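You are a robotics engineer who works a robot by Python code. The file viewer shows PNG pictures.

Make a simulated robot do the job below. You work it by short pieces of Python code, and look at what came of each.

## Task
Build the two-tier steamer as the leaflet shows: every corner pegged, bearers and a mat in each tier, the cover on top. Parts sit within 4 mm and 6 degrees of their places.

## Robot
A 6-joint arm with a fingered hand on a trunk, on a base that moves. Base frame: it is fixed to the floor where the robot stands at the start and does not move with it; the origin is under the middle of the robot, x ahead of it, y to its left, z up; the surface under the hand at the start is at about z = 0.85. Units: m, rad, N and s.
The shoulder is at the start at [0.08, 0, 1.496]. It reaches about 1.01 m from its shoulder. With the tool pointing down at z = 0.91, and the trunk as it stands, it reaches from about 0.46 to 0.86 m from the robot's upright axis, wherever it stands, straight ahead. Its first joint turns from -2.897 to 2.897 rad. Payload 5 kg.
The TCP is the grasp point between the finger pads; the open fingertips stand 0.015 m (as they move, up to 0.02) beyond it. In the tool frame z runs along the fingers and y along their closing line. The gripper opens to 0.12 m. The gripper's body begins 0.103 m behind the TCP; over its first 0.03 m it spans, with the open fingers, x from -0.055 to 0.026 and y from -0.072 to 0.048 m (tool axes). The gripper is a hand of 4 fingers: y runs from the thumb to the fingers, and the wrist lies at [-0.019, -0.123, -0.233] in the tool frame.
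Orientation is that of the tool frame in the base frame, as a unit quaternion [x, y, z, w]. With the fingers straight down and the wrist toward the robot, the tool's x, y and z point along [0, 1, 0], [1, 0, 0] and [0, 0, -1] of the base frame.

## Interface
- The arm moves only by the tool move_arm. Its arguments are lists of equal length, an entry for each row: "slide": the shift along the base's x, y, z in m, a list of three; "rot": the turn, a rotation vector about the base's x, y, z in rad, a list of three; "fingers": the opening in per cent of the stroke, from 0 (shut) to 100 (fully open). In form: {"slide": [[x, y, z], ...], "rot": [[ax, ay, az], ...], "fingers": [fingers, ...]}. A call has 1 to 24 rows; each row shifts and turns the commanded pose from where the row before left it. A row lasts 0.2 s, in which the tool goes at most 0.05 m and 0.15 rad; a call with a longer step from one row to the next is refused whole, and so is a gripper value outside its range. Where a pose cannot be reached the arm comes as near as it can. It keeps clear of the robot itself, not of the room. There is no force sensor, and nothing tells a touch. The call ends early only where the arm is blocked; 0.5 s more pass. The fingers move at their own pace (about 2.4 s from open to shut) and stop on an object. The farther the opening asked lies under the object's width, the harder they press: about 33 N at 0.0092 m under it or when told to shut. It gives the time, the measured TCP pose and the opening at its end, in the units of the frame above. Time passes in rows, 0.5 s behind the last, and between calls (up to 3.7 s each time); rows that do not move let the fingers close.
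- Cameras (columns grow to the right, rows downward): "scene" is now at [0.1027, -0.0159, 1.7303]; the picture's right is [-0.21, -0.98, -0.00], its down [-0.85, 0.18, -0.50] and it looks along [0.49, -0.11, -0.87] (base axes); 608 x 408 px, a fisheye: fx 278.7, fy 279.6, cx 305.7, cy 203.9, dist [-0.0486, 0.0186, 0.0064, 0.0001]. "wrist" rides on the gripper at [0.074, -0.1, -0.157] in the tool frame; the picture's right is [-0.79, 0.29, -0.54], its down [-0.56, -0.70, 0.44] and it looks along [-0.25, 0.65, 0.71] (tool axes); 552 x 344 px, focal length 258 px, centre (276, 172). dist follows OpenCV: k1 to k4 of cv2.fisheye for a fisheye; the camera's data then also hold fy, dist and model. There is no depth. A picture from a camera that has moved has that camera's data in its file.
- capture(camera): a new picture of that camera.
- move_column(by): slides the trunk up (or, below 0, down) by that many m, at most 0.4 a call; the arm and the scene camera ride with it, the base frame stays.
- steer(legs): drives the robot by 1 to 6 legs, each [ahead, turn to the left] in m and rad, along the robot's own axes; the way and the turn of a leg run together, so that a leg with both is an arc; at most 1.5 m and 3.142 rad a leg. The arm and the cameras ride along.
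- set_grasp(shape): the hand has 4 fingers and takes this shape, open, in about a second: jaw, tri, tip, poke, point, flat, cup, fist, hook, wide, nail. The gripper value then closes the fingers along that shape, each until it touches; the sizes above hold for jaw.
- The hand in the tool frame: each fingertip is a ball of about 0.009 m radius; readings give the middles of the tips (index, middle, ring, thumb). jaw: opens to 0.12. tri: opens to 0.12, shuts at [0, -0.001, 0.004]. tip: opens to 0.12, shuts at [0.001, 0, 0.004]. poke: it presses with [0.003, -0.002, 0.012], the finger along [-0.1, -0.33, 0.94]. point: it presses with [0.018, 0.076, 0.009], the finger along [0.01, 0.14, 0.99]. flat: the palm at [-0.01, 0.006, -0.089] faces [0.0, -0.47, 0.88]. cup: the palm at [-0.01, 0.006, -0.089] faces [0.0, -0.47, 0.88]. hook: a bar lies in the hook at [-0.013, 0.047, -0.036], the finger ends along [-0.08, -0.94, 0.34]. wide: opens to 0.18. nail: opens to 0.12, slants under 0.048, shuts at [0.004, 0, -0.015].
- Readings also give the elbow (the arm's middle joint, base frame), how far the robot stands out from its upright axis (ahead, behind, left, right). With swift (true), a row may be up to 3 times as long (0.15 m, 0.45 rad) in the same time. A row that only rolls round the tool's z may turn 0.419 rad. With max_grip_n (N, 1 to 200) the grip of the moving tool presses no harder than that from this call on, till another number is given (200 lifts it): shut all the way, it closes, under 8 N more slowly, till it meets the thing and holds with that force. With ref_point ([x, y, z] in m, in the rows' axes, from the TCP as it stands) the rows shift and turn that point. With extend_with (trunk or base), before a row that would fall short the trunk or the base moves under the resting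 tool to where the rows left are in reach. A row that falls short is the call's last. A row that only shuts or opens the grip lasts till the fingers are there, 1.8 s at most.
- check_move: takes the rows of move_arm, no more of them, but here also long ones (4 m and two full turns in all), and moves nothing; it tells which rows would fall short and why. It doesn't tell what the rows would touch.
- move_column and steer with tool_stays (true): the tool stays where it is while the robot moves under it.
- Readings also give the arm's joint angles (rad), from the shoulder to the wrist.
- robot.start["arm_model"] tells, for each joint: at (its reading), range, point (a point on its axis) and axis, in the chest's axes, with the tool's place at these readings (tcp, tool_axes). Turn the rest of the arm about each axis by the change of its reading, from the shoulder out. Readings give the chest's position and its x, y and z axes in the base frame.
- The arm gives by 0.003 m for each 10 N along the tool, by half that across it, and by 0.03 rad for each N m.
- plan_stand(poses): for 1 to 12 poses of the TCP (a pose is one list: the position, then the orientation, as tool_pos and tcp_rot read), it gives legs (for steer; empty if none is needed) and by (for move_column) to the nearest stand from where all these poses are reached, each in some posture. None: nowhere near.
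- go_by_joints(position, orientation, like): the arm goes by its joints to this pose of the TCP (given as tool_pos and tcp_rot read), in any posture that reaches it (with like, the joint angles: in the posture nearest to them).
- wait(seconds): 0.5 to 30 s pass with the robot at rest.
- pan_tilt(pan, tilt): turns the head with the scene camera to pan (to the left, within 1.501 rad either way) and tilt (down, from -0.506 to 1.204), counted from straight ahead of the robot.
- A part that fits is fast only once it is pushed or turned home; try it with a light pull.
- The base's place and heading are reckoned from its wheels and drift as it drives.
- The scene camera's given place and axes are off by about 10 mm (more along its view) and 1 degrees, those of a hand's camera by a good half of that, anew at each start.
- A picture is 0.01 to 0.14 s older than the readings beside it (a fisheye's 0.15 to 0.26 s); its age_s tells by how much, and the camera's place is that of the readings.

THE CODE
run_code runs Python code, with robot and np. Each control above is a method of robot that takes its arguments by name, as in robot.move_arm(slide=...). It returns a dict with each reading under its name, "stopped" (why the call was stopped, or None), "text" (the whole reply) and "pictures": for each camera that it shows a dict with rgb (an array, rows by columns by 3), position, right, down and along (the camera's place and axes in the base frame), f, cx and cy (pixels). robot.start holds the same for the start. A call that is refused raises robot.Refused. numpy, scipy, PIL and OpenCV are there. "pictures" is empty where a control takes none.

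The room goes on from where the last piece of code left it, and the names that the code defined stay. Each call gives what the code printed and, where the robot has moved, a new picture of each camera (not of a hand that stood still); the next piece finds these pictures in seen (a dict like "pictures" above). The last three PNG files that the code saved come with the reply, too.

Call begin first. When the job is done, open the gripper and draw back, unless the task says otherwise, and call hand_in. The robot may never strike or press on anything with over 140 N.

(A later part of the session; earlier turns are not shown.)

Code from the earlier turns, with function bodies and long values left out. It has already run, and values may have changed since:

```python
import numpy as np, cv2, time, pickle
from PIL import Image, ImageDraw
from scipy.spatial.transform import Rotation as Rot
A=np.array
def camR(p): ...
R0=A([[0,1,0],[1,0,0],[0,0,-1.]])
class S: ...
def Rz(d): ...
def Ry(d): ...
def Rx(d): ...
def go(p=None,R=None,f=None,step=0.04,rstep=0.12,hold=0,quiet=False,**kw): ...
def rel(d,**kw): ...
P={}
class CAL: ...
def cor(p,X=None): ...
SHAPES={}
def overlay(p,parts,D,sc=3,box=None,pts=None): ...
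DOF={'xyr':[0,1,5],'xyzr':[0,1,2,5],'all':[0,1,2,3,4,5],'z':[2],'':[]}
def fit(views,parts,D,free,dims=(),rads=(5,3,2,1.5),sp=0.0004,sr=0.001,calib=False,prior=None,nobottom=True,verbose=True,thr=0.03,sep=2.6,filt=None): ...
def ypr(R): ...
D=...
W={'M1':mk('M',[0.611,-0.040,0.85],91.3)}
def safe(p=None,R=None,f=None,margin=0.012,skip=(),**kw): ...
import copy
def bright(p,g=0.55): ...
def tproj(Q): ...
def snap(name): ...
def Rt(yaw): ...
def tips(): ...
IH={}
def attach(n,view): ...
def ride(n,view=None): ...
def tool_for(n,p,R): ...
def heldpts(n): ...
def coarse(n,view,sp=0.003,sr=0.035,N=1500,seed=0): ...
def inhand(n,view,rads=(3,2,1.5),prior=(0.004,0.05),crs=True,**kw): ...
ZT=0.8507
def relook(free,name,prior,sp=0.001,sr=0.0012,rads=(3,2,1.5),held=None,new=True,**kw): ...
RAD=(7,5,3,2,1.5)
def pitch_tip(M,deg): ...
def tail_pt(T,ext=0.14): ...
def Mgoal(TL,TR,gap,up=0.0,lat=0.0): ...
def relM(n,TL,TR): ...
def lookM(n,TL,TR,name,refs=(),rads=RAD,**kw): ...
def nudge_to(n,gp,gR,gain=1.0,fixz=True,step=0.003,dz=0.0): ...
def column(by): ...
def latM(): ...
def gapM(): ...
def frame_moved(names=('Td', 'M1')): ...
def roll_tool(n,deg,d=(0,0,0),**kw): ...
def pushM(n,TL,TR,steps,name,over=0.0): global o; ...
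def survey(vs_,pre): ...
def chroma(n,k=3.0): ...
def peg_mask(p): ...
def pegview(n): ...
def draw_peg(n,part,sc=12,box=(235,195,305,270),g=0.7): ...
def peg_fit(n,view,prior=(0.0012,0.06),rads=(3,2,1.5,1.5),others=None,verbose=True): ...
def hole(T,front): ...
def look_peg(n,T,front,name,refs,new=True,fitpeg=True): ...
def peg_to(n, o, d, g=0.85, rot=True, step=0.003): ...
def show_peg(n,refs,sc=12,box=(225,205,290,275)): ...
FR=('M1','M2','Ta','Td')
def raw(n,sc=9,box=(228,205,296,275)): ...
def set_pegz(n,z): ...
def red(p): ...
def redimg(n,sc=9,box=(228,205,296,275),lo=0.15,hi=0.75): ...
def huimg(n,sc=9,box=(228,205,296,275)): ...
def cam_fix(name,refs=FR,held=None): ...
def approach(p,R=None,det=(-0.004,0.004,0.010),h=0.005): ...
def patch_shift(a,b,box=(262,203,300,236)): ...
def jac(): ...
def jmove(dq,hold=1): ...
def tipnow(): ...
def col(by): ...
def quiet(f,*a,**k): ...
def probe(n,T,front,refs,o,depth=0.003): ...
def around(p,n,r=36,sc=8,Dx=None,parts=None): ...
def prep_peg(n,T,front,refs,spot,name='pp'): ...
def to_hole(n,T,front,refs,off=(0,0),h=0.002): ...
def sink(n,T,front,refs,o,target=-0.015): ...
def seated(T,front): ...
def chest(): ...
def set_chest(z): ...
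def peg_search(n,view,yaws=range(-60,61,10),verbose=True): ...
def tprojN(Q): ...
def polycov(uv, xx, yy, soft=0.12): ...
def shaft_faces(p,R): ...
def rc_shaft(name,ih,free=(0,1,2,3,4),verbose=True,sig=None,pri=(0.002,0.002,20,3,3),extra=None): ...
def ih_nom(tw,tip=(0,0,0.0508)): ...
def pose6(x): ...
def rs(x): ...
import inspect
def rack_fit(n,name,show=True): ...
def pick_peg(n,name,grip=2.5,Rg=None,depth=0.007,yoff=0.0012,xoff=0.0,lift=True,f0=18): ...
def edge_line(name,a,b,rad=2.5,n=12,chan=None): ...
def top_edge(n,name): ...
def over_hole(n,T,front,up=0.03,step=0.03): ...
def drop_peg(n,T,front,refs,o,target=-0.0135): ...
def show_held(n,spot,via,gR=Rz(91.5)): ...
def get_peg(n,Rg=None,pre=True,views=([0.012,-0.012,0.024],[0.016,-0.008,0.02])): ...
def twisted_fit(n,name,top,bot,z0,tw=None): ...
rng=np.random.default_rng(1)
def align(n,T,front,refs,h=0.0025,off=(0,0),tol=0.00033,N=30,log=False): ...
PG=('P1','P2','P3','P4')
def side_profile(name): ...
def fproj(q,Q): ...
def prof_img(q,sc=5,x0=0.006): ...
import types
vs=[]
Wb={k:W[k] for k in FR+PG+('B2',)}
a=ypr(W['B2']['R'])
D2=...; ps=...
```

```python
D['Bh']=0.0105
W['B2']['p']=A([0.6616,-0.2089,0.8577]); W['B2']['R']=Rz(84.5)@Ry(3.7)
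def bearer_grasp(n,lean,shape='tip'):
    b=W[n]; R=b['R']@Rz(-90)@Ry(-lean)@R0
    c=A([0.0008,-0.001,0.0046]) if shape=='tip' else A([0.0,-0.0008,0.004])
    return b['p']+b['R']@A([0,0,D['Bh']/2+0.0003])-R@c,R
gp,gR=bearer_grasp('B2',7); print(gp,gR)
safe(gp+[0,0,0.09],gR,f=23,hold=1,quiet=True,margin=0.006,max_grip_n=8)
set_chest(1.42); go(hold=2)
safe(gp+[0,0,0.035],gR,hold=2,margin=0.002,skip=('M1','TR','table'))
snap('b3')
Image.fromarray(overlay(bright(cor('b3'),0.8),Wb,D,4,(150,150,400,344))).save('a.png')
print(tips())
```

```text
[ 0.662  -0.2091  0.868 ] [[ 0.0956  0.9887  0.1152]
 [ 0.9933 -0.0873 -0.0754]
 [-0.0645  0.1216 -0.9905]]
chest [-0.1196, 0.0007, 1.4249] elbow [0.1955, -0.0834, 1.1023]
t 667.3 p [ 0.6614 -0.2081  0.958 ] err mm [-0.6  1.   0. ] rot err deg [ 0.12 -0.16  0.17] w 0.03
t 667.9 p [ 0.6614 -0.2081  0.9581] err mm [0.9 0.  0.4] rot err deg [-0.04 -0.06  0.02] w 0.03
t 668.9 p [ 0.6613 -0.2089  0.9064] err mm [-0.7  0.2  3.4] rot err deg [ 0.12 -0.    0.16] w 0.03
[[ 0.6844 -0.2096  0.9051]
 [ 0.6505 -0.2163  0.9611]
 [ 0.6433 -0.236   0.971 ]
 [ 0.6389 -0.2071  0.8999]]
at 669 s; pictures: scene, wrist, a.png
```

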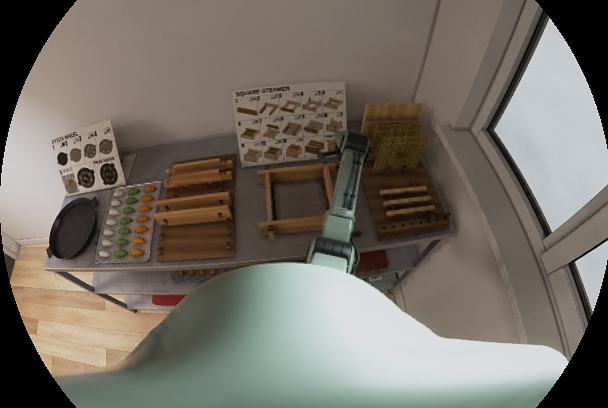

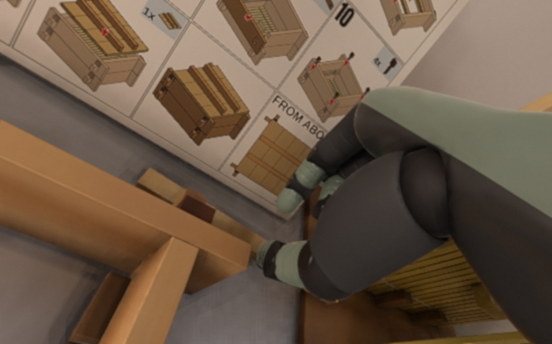

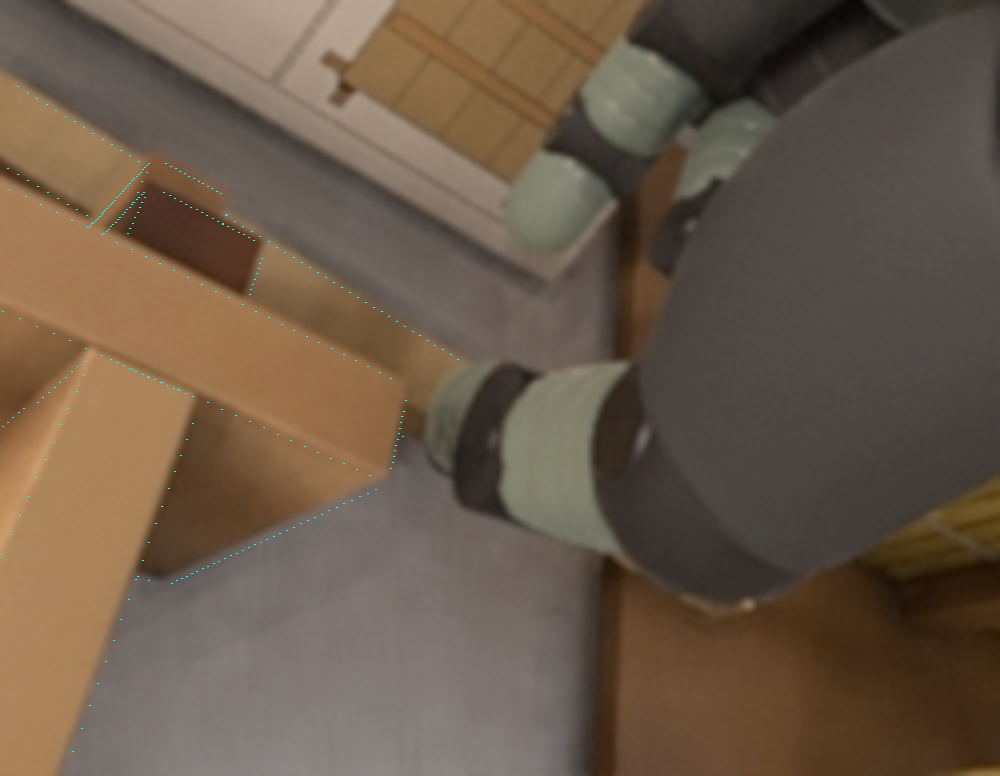

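```python
def settle_to(gp,tol=(0.0008,0.0008,0.0008),N=6):
    for i in range(N):
        snap('tmp'); e=cor('tmp')['tp']-gp
        if (np.abs(e)<A(tol)).all(): break
        go(S.cp-0.7*e,step=0.003,hold=1,quiet=True)
    print('   at',np.round(e*1e3,1),i)
go(gp+[0,0,0.012],step=0.006,hold=2); go(gp+[0,0,0.002],step=0.004,hold=2)
settle_to(gp)
go(f=0,max_grip_n=8,hold=4); snap('b4'); print(S.ft[[0,3]]); attach('B2','b4')
col(0.01); snap('b5'); print(S.w)
rel([0.003,0,0.02],step=0.005,quiet=True); rel([0,0,0.065],step=0.012,hold=2); snap('b6'); ride('B2','b6')
Image.fromarray(overlay(bright(cor('b6'),0.8),Wb,D,3,(100,120,460,344))).save('a.png')
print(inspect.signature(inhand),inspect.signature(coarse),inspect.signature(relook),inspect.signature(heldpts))
```

```text
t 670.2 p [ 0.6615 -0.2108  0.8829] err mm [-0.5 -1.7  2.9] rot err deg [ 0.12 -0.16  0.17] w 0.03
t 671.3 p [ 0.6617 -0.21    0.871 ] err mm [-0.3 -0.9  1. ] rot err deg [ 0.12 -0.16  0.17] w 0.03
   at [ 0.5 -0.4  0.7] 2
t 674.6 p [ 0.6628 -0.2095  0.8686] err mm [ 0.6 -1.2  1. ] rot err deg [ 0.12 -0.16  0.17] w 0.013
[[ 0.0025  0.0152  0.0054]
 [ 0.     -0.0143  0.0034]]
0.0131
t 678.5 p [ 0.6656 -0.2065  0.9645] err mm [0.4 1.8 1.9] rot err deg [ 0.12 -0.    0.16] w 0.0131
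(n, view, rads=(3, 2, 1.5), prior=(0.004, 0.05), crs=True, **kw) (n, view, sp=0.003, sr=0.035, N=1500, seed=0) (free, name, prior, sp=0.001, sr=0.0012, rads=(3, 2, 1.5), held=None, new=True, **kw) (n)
at 679 s; pictures: scene, wrist, a.png
```

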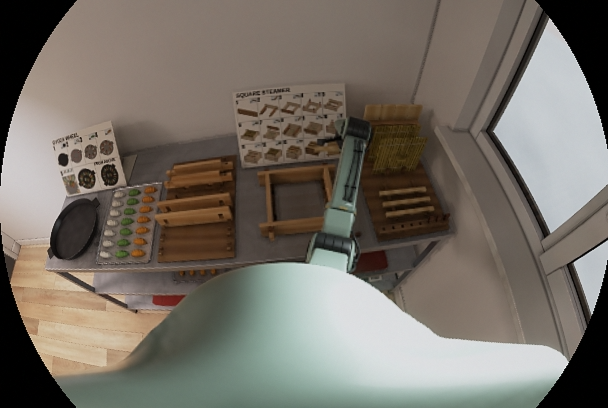

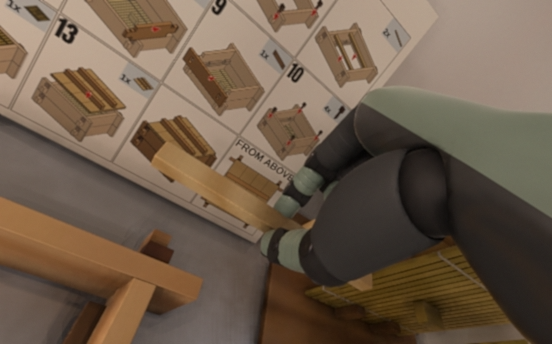

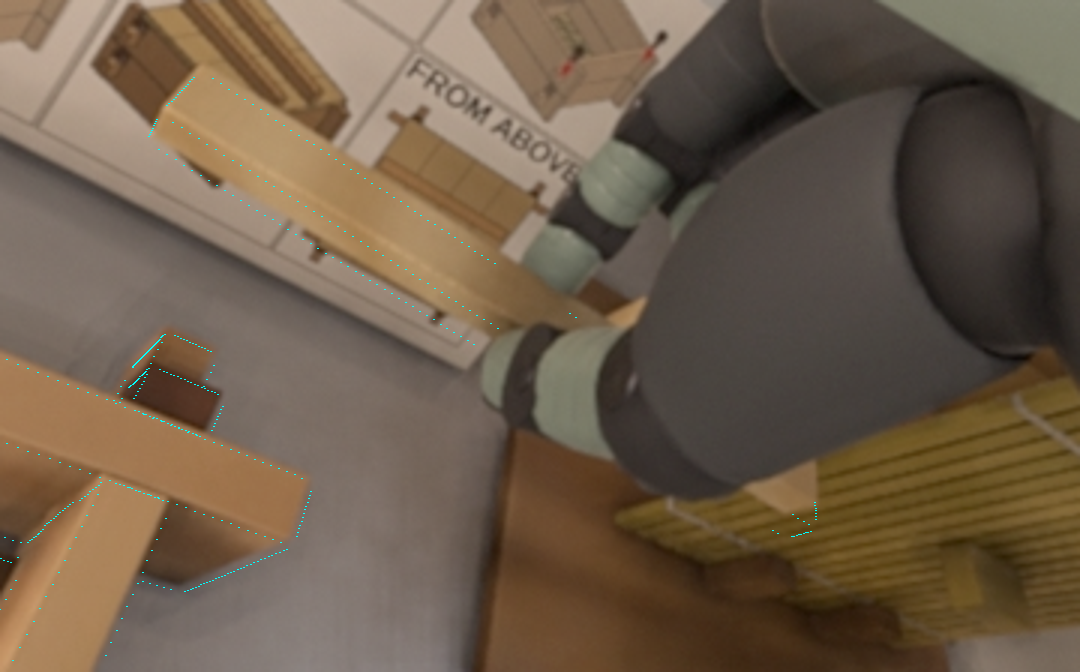

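```python
def FRM(refs=FR):
    M1,M2,Ta,Td=[W[k] for k in refs[:4]]; yaw=np.mean([(ypr(W[k]['R'])[0]+45)%90-45 for k in refs[:4]])
    c=0.5*(Ta['p']+Td['p']); return c,Rz(yaw)
def cam_from(name,refs,held=None,extra=(),sp=0.001,sr=0.0012):
    q0=dict(cor(name)); Wr={k:W[k] for k in tuple(refs)+tuple(extra)}
    if held: ride(held,name); Wr[held]=W[held]
    q=fit([q0],Wr,D,{k:'' for k in refs},rads=RAD,sp=sp,sr=sr,verbose=False)[0]; med=np.median(abs(fit.e)); dv=fit.dv[0].copy()
    Rc=camR(q); Rc0=Rc@Rot.from_rotvec(CAL.X[3:]).as_matrix().T; tR=Rc0@CAL.MR.T; tp=q['position']-Rc0@CAL.X[:3]-tR@CAL.MP; S.tp,S.tR=tp,tR
    q=dict(q); q.update(tp=tp,tR=tR); q['med']=med; q['dv']=dv
    if held: W[held]['p']=tp+tR@IH[held][0]; W[held]['R']=tR@IH[held][1]
    return q,Wr
def look_bar(n,xn,refs,name='lb',prior=(0.0007,0.02),dof='all',rads=(4,2.5,1.5,1.5),new=True,extra=(),upd_=True,pr=True):
    if new: snap(name)
    q,Wr=cam_from(name,refs,n,extra)
    k=0
    if dof is not None:
        q=dict(fit([q],Wr,D,{n:dof},rads=rads,sp=1e-6,sr=1e-6,nobottom=False,prior={n:prior},verbose=False,sep=2.2)[0]); k=len(fit.e)
        if upd_: IH[n]=(S.tR.T@(W[n]['p']-S.tp),S.tR.T@W[n]['R'])
    c,Rm=FRM(refs); b=W[n]; ex=b['R'][:,0]*np.sign(b['R'][1,0]); g=c+Rm@A([xn,0,0.010])
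    L=Rm.T@(b['p']+ex*0.097-g)-[0,0.097,0]; Rr=Rm.T@(b['p']-ex*0.097-g)+[0,0.097,0]; a=ypr(Rm.T@b['R'])-[90,0,0]
    if pr: print('  ',name,'med %.2f/%.2f'%(q['med'],np.median(abs(fit.e))),k,'L',np.round(L*1e3,2),'R',np.round(Rr*1e3,2),'ypr',np.round(a,2),'in hand',np.round(IH[n][0]*1e3,1),'w',S.w)
    S.pv=q; S.Wr=Wr; return dict(L=L,R=Rr,d=(L+Rr)/2,a=a,Rm=Rm,g=g)
def view(box=(60,100,460,344),sc=3,g=0.8,fn='a.png'): Image.fromarray(overlay(bright(S.pv,g),S.Wr,D,sc,box)).save(fn)
c,Rm=FRM(); print(c,ypr(Rm))
tp,tR=tool_for('B2',c+Rm@A([0.035,0,0.10]),Rm@Rz(90))
safe(tp,tR,step=0.03,hold=2,margin=0.006)
o=look_bar('B2',0.05,FR,prior=(0.001,0.03),extra=PG); view()
```

```text
[ 0.51   -0.0437  0.8507] [1.5356 0.     0.    ]
t 680.5 p [ 0.5466 -0.0448  0.9634] err mm [ 0.4 -0.8  2.1] rot err deg [-0.    0.12  0.12] w 0.013
   lb med 0.24/0.58 58 L [-15.45  -0.94  92.39] R [-14.84  -0.94  92.23] ypr [ 0.18 -0.05  0.13] in hand [ 1.8 -1.3  9.2] w 0.013
at 681 s; pictures: scene, wrist, a.png
```

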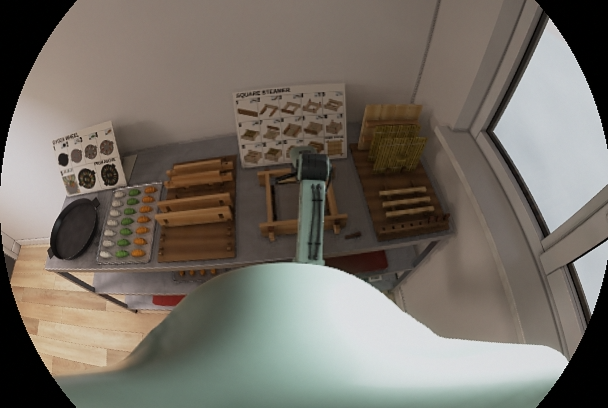

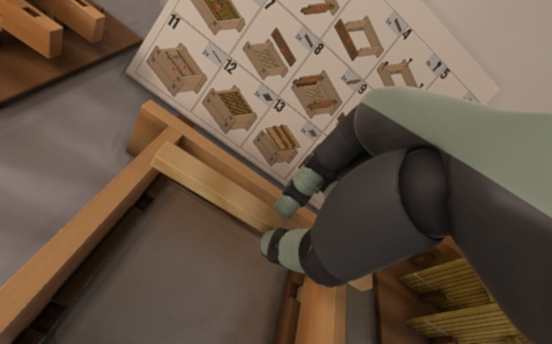

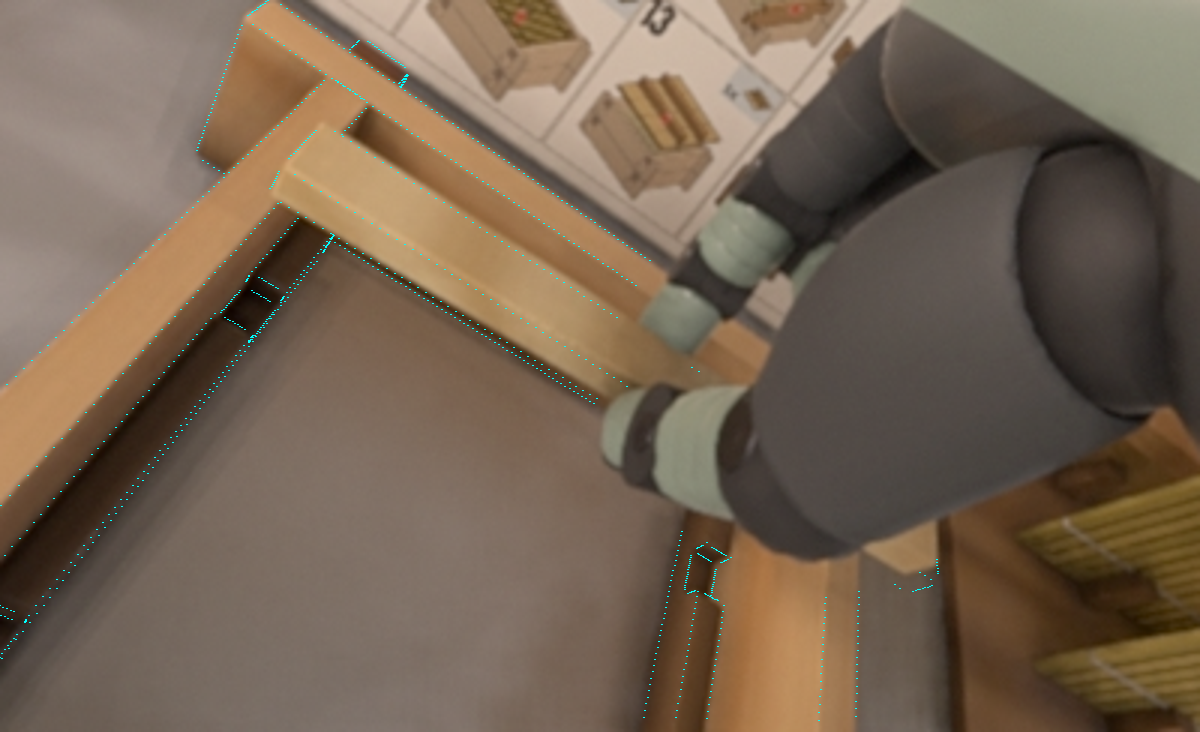

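```python
ih0=copy.deepcopy(IH['B2']); best=[]
cc=A([0.001,-0.0005,0.0045])
for yaw in (-4,-2,0,2,4):
  for pit in (-3,0,3):
    for rol in (-7,0):
        dR=Rz(yaw)@Ry(pit)@Rx(rol); IH['B2']=(cc+dR@(ih0[0]-cc),dR@ih0[1])
        o=look_bar('B2',0.05,FR,prior=(0.001,0.05),extra=PG,new=False,pr=False)
        best.append(((np.exp(-(fit.e/0.4)**2)).sum(),yaw,pit,rol,copy.deepcopy(IH['B2']),o))
best.sort(key=lambda b:-b[0])
for b in best[:6]: print(round(b[0],1),b[1:4],np.round(b[5]['L']*1e3,1),np.round(b[5]['R']*1e3,1),np.round(b[5]['a'],1),np.round(b[4][0]*1e3,1))
IH['B2']=best[0][4]; o=look_bar('B2',0.05,FR,prior=(0.001,0.05),extra=PG,new=False); view((130,120,400,310),5)
```

```text
66.5 (0, 3, -7) [-19.1  -1.3  98.1] [-7.9 -0.7 89. ] [ 3.3 -2.7 -4.4] [1.7 0.4 8.2]
64.5 (-2, 3, -7) [-18.5  -1.2  97.4] [-8.8 -0.8 89.9] [ 2.9 -2.2 -4.6] [1.7 0.3 8.1]
64.4 (0, 0, -7) [-18.1  -1.2  96.9] [-8.9 -0.8 90.2] [ 2.7 -2.  -4.6] [1.7 0.4 8.2]
62.4 (0, 3, 0) [-20.   -1.3  98.7] [-7.9 -0.7 88.6] [ 3.6 -3.  -1.6] [1.7 0.  8. ]
62.4 (-4, 3, 0) [-20.9  -1.4  99.7] [-6.9 -0.5 87.6] [ 4.1 -3.6 -1.3] [1.7 0.1 8. ]
59.5 (-2, 0, 0) [-18.8  -1.2  97.2] [-9.2 -0.9 90.3] [ 2.8 -2.  -1.6] [ 1.6 -0.1  7.9]
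   lb med 0.24/0.12 91 L [-20.16  -1.38  99.03] R [-6.96 -0.65 88.61] ypr [ 3.91 -3.08 -3.6 ] in hand [1.7 0.4 7.9] w 0.013
at 681 s; pictures: a.png
```

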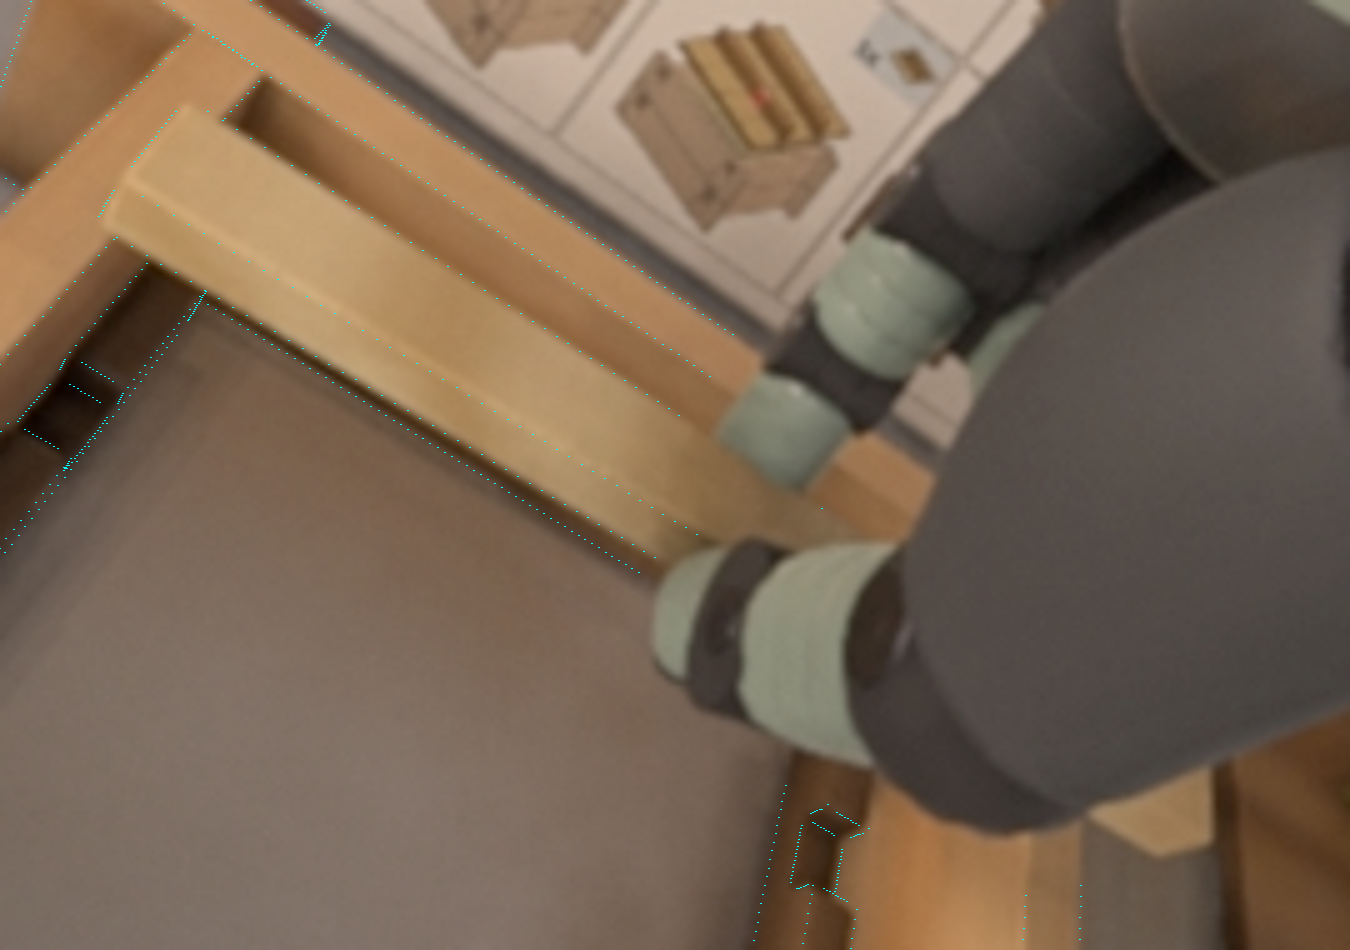

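```python
def tight(name):
    p=P[name]; m=p['hm'].copy(); a=cv2.GaussianBlur(p['rgb'].astype(np.float32),(0,0),0.7); yy,xx=np.mgrid[:344,:552]
    ty=p['ft'][3][1]; off=(-ty-0.0143)*1000*0.9   # px, thumb further out as it opens
    below=(yy>290+off+(xx-335)*(-0.49))&(xx>338)&(xx<420)
    m[below]=False; p['hm']=m; return p
tight('lb')
res=[]
for ih in (ih0,best[0][4],best[4][4]):
    IH['B2']=copy.deepcopy(ih)
    for k in range(3): o=look_bar('B2',0.05,FR,prior=(0.001,0.06),extra=PG,new=False,rads=RAD,pr=(k==2))
    res.append(((np.exp(-(fit.e/0.4)**2)).sum(),copy.deepcopy(IH['B2'])))
IH['B2']=max(res,key=lambda r:r[0])[1]; o=look_bar('B2',0.05,FR,prior=(0.001,0.05),extra=PG,new=False); view((130,120,400,310),5)
```

```text
lb med 0.24/0.15 108 L [-19.03  -1.39  97.35] R [-9.12 -1.07 92.51] ypr [ 2.93 -1.43 -3.43] in hand [1.5 0.  6.7] w 0.013
   lb med 0.24/0.16 108 L [-19.08  -1.4   97.43] R [-9.11 -1.08 92.51] ypr [ 2.95 -1.46 -3.49] in hand [1.5 0.  6.7] w 0.013
   lb med 0.24/0.15 109 L [-19.37  -1.44  97.77] R [-9.11 -1.09 92.47] ypr [ 3.03 -1.56 -3.36] in hand [ 1.4 -0.1  6.5] w 0.013
   lb med 0.24/0.13 108 L [-19.65  -1.48  98.11] R [-9.09 -1.11 92.44] ypr [ 3.12 -1.67 -3.3 ] in hand [ 1.4 -0.2  6.3] w 0.013
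at 681 s; pictures: a.png
```

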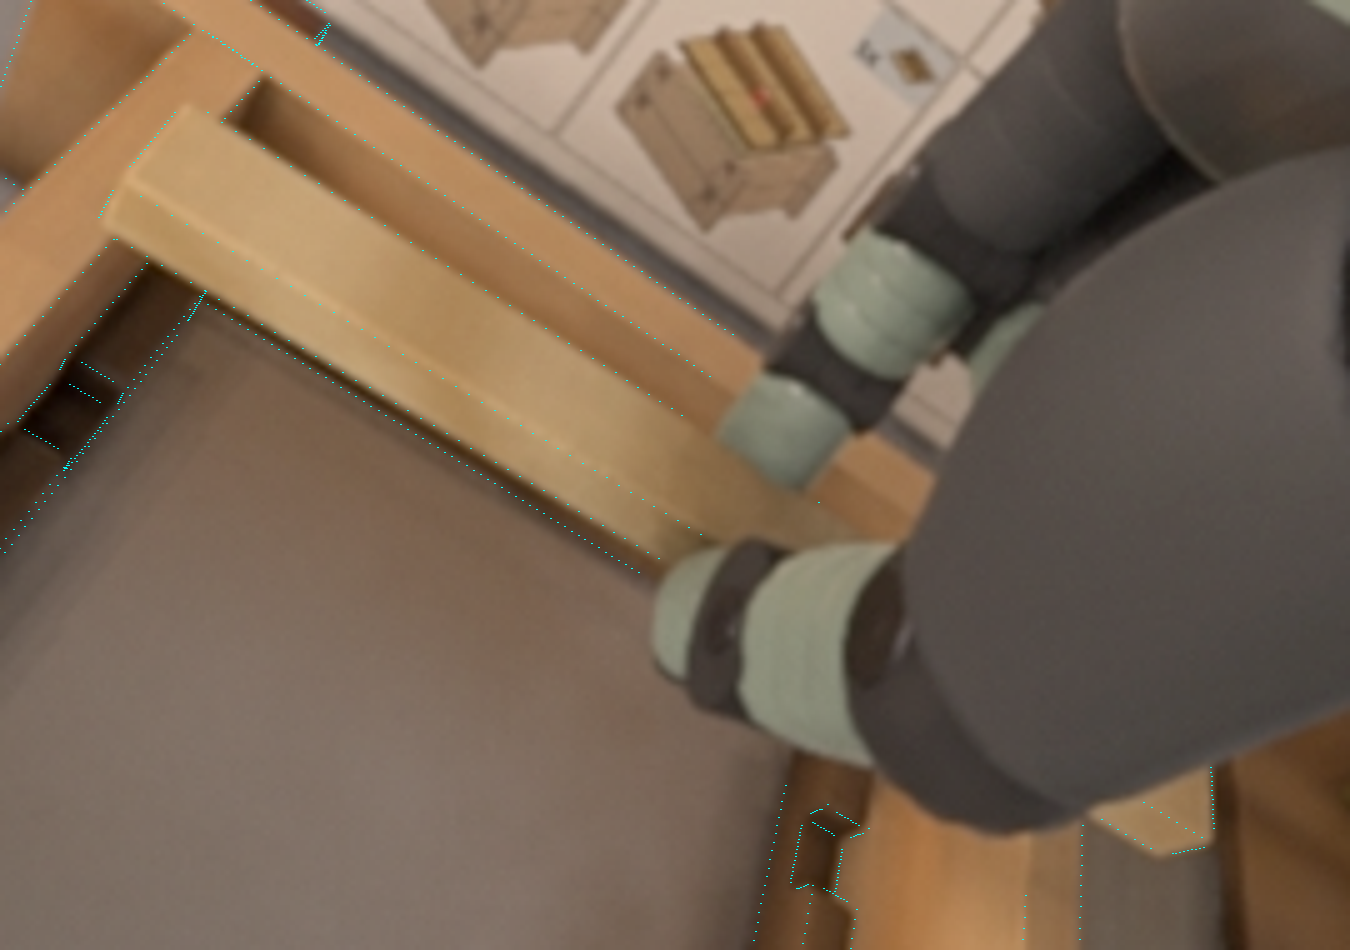

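```python
def pin(n,c):
    R=IH[n][1]; IH[n]=(A(c)-R@A([0,0,D['Bh']/2]),R)
for cz in (0.002,0.003,0.004):
    pin('B2',[0.0012,0.0013,cz]); o=look_bar('B2',0.05,FR,prior=(0.0002,0.1),extra=PG,new=False,rads=RAD); print(cz,(np.exp(-(fit.e/0.3)**2)).sum())
D['Bh']=0.0115
for cz in (0.002,0.003,0.004):
    pin('B2',[0.0012,0.0013,cz]); o=look_bar('B2',0.05,FR,prior=(0.0002,0.1),extra=PG,new=False,rads=RAD); print(cz,(np.exp(-(fit.e/0.3)**2)).sum())
```

```text
lb med 0.24/0.27 109 L [-17.73  -1.31  96.19] R [-8.85 -1.08 92.67] ypr [ 2.63 -1.04 -5.47] in hand [1.5 0.8 7.3] w 0.013
0.002 53.511536387631935
   lb med 0.24/0.31 110 L [-16.6   -1.24  94.52] R [-9.08 -1.09 92.66] ypr [ 2.22 -0.55 -4.39] in hand [1.5 1.1 8.2] w 0.013
0.003 49.374375441987276
   lb med 0.24/0.31 110 L [-15.98  -1.31  92.79] R [-9.4  -1.19 92.55] ypr [ 1.94 -0.07 -1.81] in hand [1.4 1.1 9.1] w 0.013
0.004 47.238210580266774
   lb med 0.24/0.17 107 L [-18.1   -1.43  96.21] R [-8.67 -1.14 91.57] ypr [ 2.79 -1.37 -5.97] in hand [1.4 0.6 7.8] w 0.013
0.002 64.80896073254515
   lb med 0.24/0.14 108 L [-16.68  -1.21  94.31] R [-8.91 -1.04 91.7 ] ypr [ 2.3  -0.77 -5.63] in hand [1.6 1.1 8.8] w 0.013
0.003 78.94027581589982
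   lb med 0.24/0.14 110 L [-15.8   -1.24  92.83] R [-9.19 -1.12 91.59] ypr [ 1.95 -0.37 -3.87] in hand [1.5 1.3 9.6] w 0.013
0.004 68.96174041197939
at 681 s; pictures: none, as the robot has not moved
```

```python
D['Bh']=0.012
pin('B2',[0.0012,0.0013,0.0033]); o=look_bar('B2',0.05,FR,prior=(0.0002,0.1),extra=PG,new=False,rads=RAD); print((np.exp(-(fit.e/0.3)**2)).sum())
S.pinc=IH['B2'][0]+IH['B2'][1]@A([0,0,D['Bh']/2])
def lookB(n,xn,refs,name='lb',extra=PG,pr=True,fitb=True,rads=(3,2,1.5,1.5),dof='all',sr=0.03):
    snap(name); tight(name); pin(n,S.pinc)
    return look_bar(n,xn,refs,name,prior=(0.0002,sr),extra=extra,new=False,pr=pr,dof=dof if fitb else None,rads=rads)
def bar_to(n,o,d,g=1.0,rot=(1,1,1),step=0.006):
    gR=o['Rm']@Rz(90); rv=o['Rm']@(A(rot)*(o['Rm'].T@Rot.from_matrix(gR@W[n]['R'].T).as_rotvec())); dR=Rot.from_rotvec(rv).as_matrix()
    c=W[n]['p']; mv=g*(o['Rm']@(A(d)-o['d'])); go(S.cp+c+mv+dR@(S.tp-c)-S.tp,dR@S.cR,step=step,rstep=0.02,hold=1,quiet=True)
bar_to('B2',o,[-0.015,0,0.070]); o=lookB('B2',0.05,FR)
bar_to('B2',o,[-0.015,0,0.064]); o=lookB('B2',0.05,FR); view((130,120,400,310),4)
```

```text
lb med 0.24/0.21 106 L [-16.76  -1.29  93.91] R [-8.89 -1.11 91.13] ypr [ 2.33 -0.82 -4.98] in hand [1.5 1.  9.3] w 0.013
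62.02291007383753
   lb med 0.24/0.20 111 L [-13.57   0.51  68.69] R [-13.55   0.52  67.92] ypr [ 0.   -0.23 -0.19] in hand [1.6 1.  9.3] w 0.013
   lb med 0.24/0.19 112 L [-15.06   0.57  64.24] R [-14.94   0.57  63.28] ypr [ 0.03 -0.28 -0.19] in hand [1.6 1.1 9.2] w 0.013
at 683 s; pictures: scene, wrist, a.png
```

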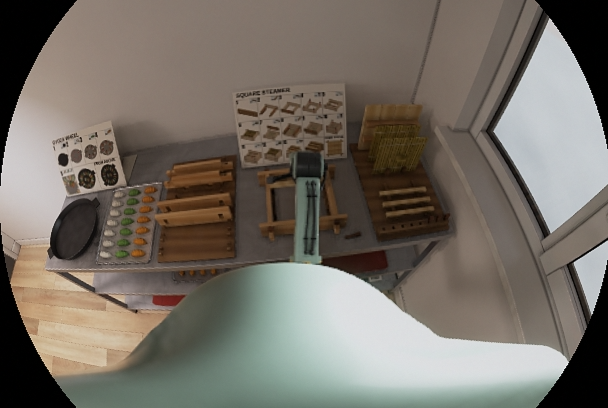

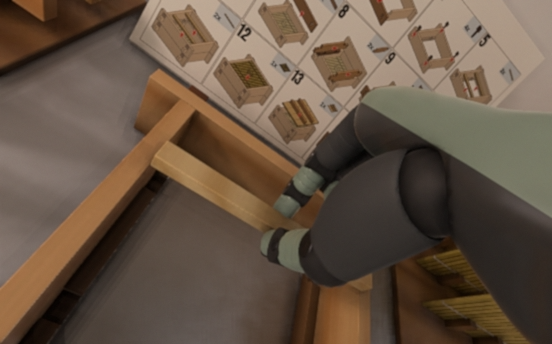

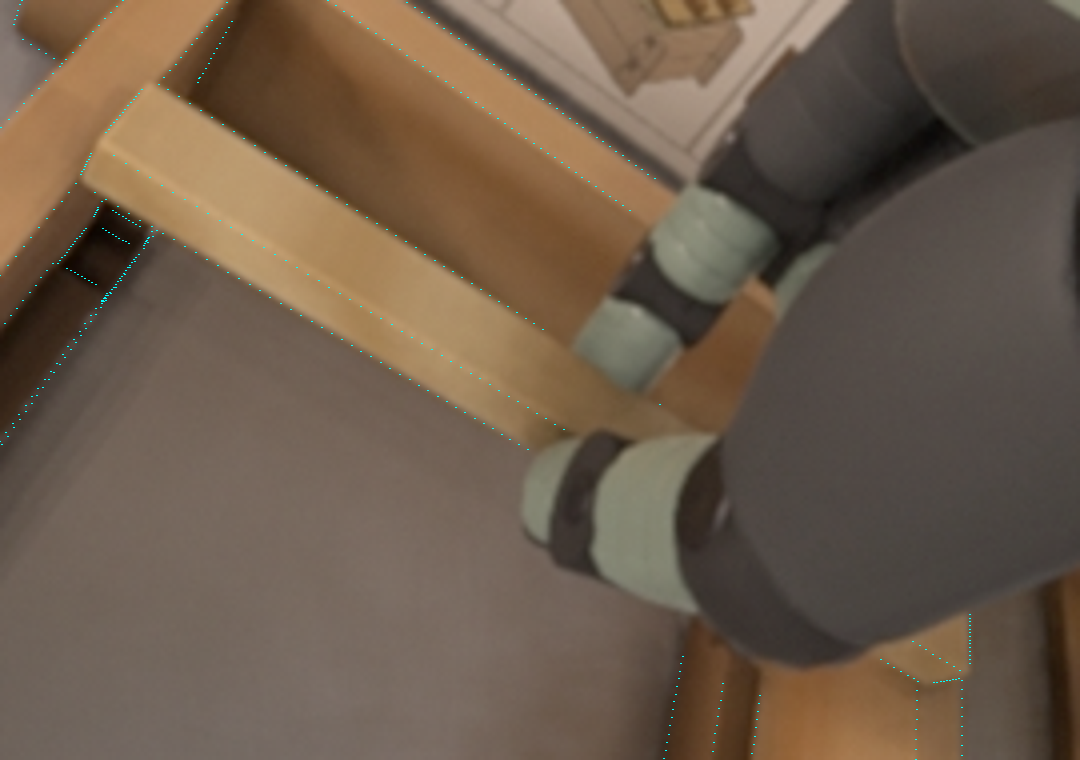

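```python
def bar_align(n,xn,refs,d,tol=(0.001,0.0003,0.002),N=14,**kw):
    o=lookB(n,xn,refs,pr=False,**kw); hist=[]
    for i in range(N):
        e=o['d']-A(d)
        if (np.abs(e)<A(tol)).all(): break
        hist.append(o['Rm'].T@S.cp-e)
        if np.abs(e).max()>0.0025: hist=hist[-1:]
        go(o['Rm']@(np.mean(hist[-6:],0)+(rng.normal(0,0.00015,3) if len(hist)>3 else 0)),step=0.004,hold=1,quiet=True); o=lookB(n,xn,refs,pr=False,**kw)
    print('   aligned',i,'L',np.round(o['L']*1e3,2),'R',np.round(o['R']*1e3,2),'ypr',np.round(o['a'],2)); return o
def bar_down(n,xn,refs,o,z,steps=(0.005,0.004,0.008,0.012,0.012,0.012,0.012),**kw):
    for s in steps:
        if o['d'][2]<z+0.0008: break
        ih=IH[n][1].copy(); col(-min(s,o['d'][2]-z)); o=lookB(n,xn,refs,**kw)
        if np.degrees(Rot.from_matrix(IH[n][1]@ih.T).magnitude())>1.5 or abs(o['d'][1])>0.0012: print('   STOP'); break
    return o
o=bar_align('B2',0.05,FR,[-0.015,0,0.064])
o=bar_down('B2',0.05,FR,o,0.014); view((130,120,400,310),4)
```

```text
aligned 1 L [-15.27  -0.19  64.65] R [-14.97  -0.19  63.79] ypr [ 0.09 -0.25 -0.38]
   lb med 0.23/0.17 112 L [-14.8   -0.5   59.93] R [-14.89  -0.5   59.6 ] ypr [-0.03 -0.1  -0.3 ] in hand [1.5 1.1 9.2] w 0.013
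   lb med 0.23/0.16 101 L [-15.02  -0.52  55.32] R [-14.58  -0.52  54.19] ypr [ 0.13 -0.33 -0.16] in hand [1.4 1.1 9.3] w 0.013
   lb med 0.19/0.21 83 L [-14.31  -0.52  47.94] R [-13.9   -0.52  46.85] ypr [ 0.12 -0.32  0.01] in hand [1.5 1.1 9.2] w 0.013
   lb med 0.24/0.16 112 L [-15.46  -0.43  36.29] R [-14.79  -0.42  34.48] ypr [ 0.2  -0.53  0.18] in hand [1.5 1.  9.3] w 0.013
   lb med 0.28/0.20 119 L [-15.06  -0.55  24.62] R [-14.53  -0.54  22.97] ypr [ 0.16 -0.49  0.45] in hand [1.4 1.  9.3] w 0.013
   lb med 0.29/0.18 115 L [-14.87  -0.49  14.49] R [-14.33  -0.48  12.77] ypr [ 0.16 -0.51  0.81] in hand [1.5 1.  9.3] w 0.013
at 688 s; pictures: scene, wrist, a.png
```

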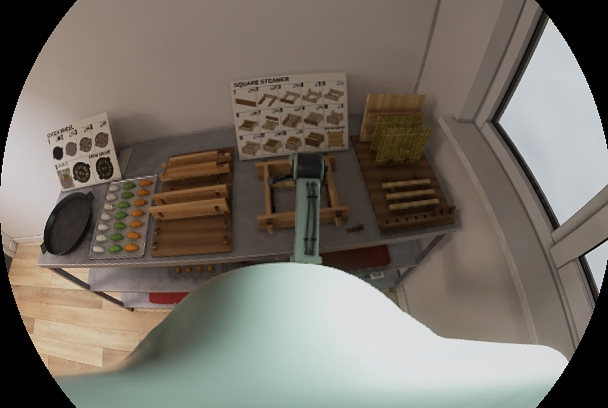

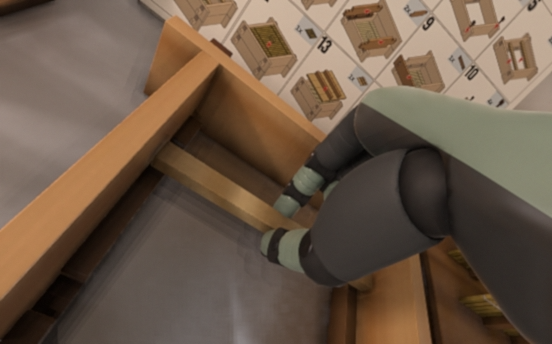

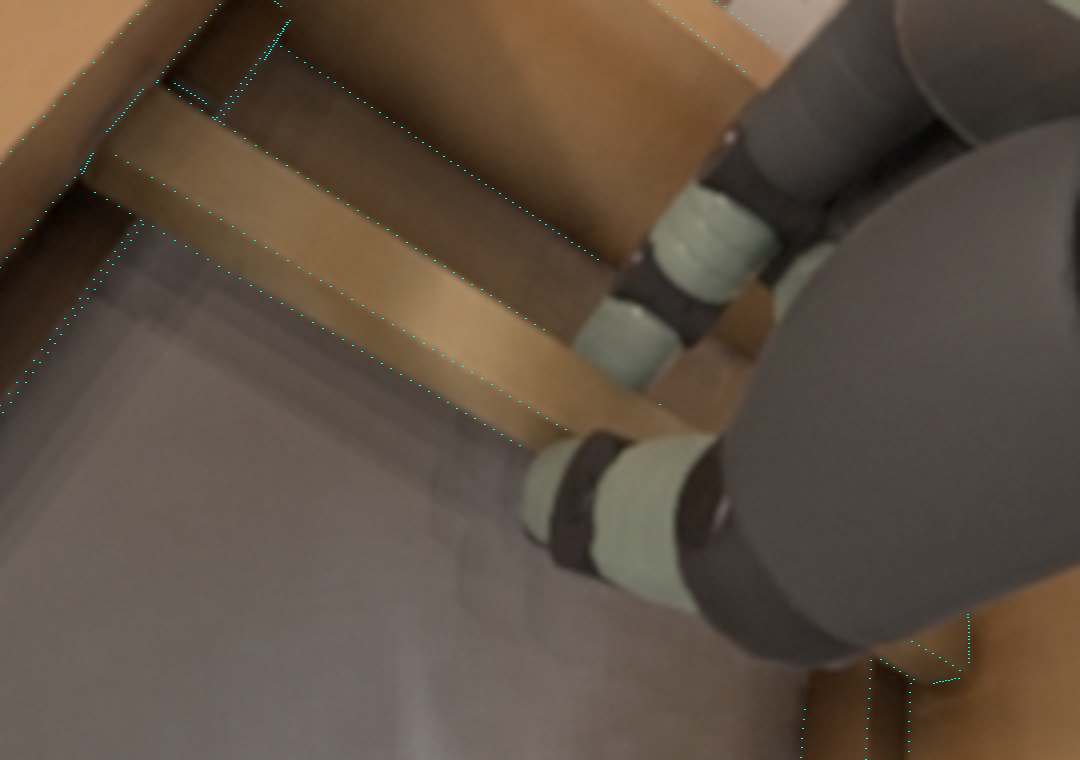

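```python
bar_to('B2',o,[-0.006,0,0.0135],rot=(0.7,0.5,0.7),step=0.003); o=lookB('B2',0.05,FR)
o=bar_align('B2',0.05,FR,[0,0,0.0125],tol=(0.0003,0.0006,0.0012))
if abs(o['d'][0])<0.0004:
    for k in range(3):
        z0=o['d'][2]; col(-0.0025); o=lookB('B2',0.05,FR)
view((130,120,400,310),4)
```

```text
lb med 0.25/0.16 118 L [-5.31 -0.04 14.32] R [-6.2  -0.04 14.56] ypr [-0.26  0.07  0.64] in hand [1.4 1.  9.3] w 0.013
   aligned 3 L [ 0.14  0.05 12.32] R [-0.4   0.05 12.39] ypr [-0.16  0.02  0.81]
   lb med 0.25/0.17 120 L [ 0.79 -0.08 10.56] R [ 1.   -0.08  9.72] ypr [ 0.06 -0.25  0.88] in hand [1.3 0.9 9.3] w 0.013
   lb med 0.29/0.17 111 L [-0.91  0.01  8.23] R [0.84 0.02 7.8 ] ypr [ 0.52 -0.13  0.88] in hand [1.3 0.9 9.3] w 0.013
   lb med 0.30/0.19 111 L [-1.05  0.08  2.22] R [0.31 0.15 7.26] ypr [0.4  1.49 0.79] in hand [1.5 0.9 9.3] w 0.013
at 692 s; pictures: scene, wrist, a.png
```

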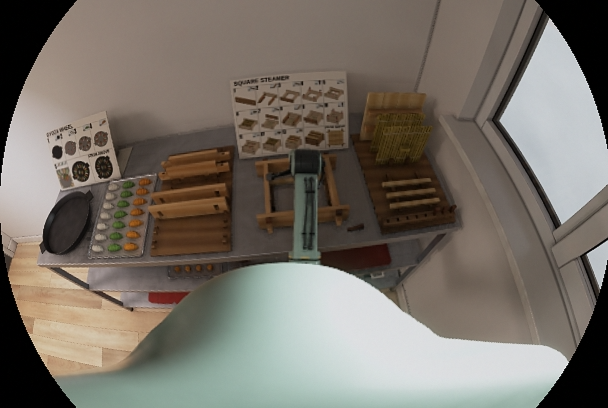

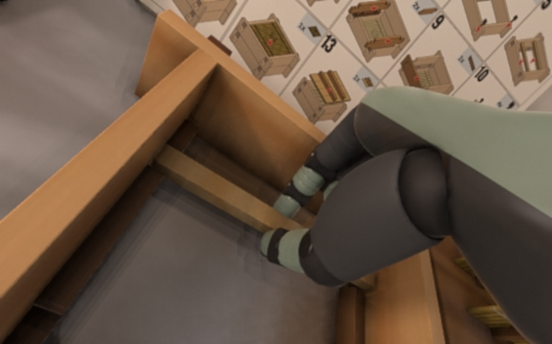

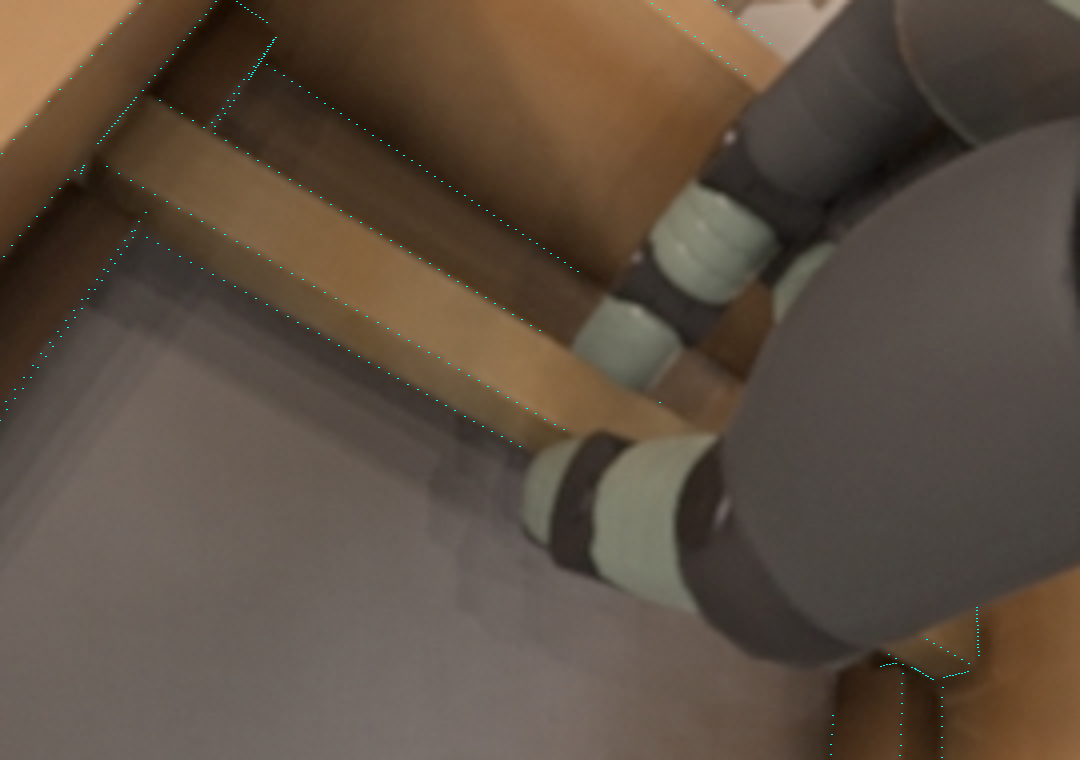

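```python
def swing(n,o,deg,about='L',dx=0,dz=0):
    b=W[n]; ex=b['R'][:,0]*np.sign(b['R'][1,0]); c=b['p']+ex*(0.092 if about=='L' else -0.092 if about=='R' else 0); dR=Rz(deg)
    go(S.cp+c+dR@(S.tp-c)-S.tp+o['Rm']@A([dx,0,dz]),dR@S.cR,step=0.002,rstep=0.01,hold=1,quiet=True)
swing('B2',o,0.5); o=lookB('B2',0.05,FR)
col(-0.0015); o=lookB('B2',0.05,FR)
view((130,120,400,310),4,g=0.6)
```

```text
lb med 0.26/0.23 113 L [-0.52 -0.22  1.77] R [ 1.22 -0.14  7.24] ypr [0.51 1.61 0.25] in hand [1.2 0.9 9.3] w 0.0131
   lb med 0.28/0.16 116 L [-0.66 -0.32  1.57] R [ 0.88 -0.23  7.24] ypr [ 0.46  1.68 -0.24] in hand [1.2 0.9 9.3] w 0.0134
at 693 s; pictures: scene, wrist, a.png
```

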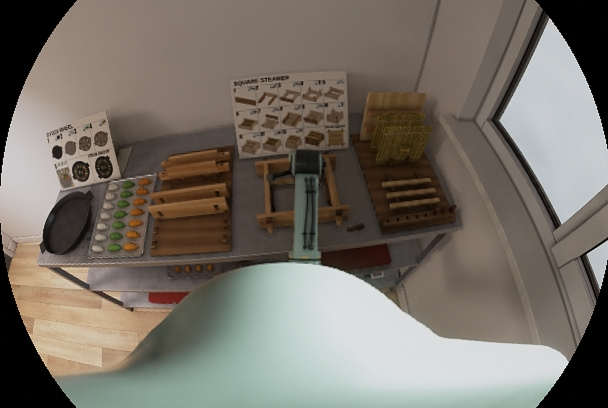

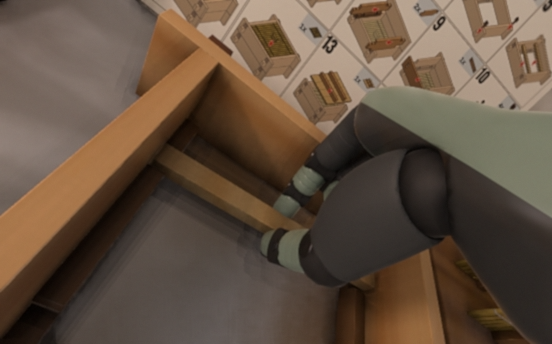

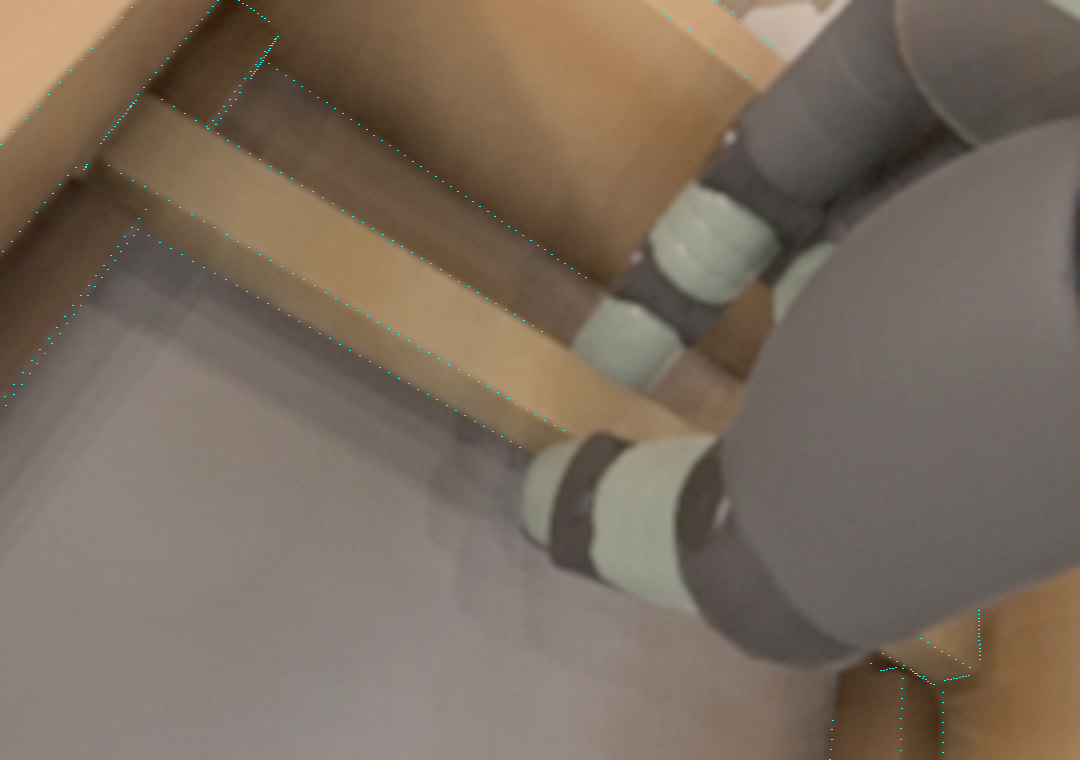

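```python
box=(335,262,385,305); a=overlay(bright(S.pv,0.5),S.Wr,D,14,box); b=overlay(bright(S.pv,0.5),{},D,14,box)
box=(140,135,190,178); c_=overlay(bright(S.pv,0.45),S.Wr,D,14,box); d_=overlay(bright(S.pv,0.45),{},D,14,box)
Image.fromarray(np.vstack([np.hstack([a,b]),np.hstack([c_,d_])])).save('a.png')
```

```text
at 693 s; pictures: a.png
```

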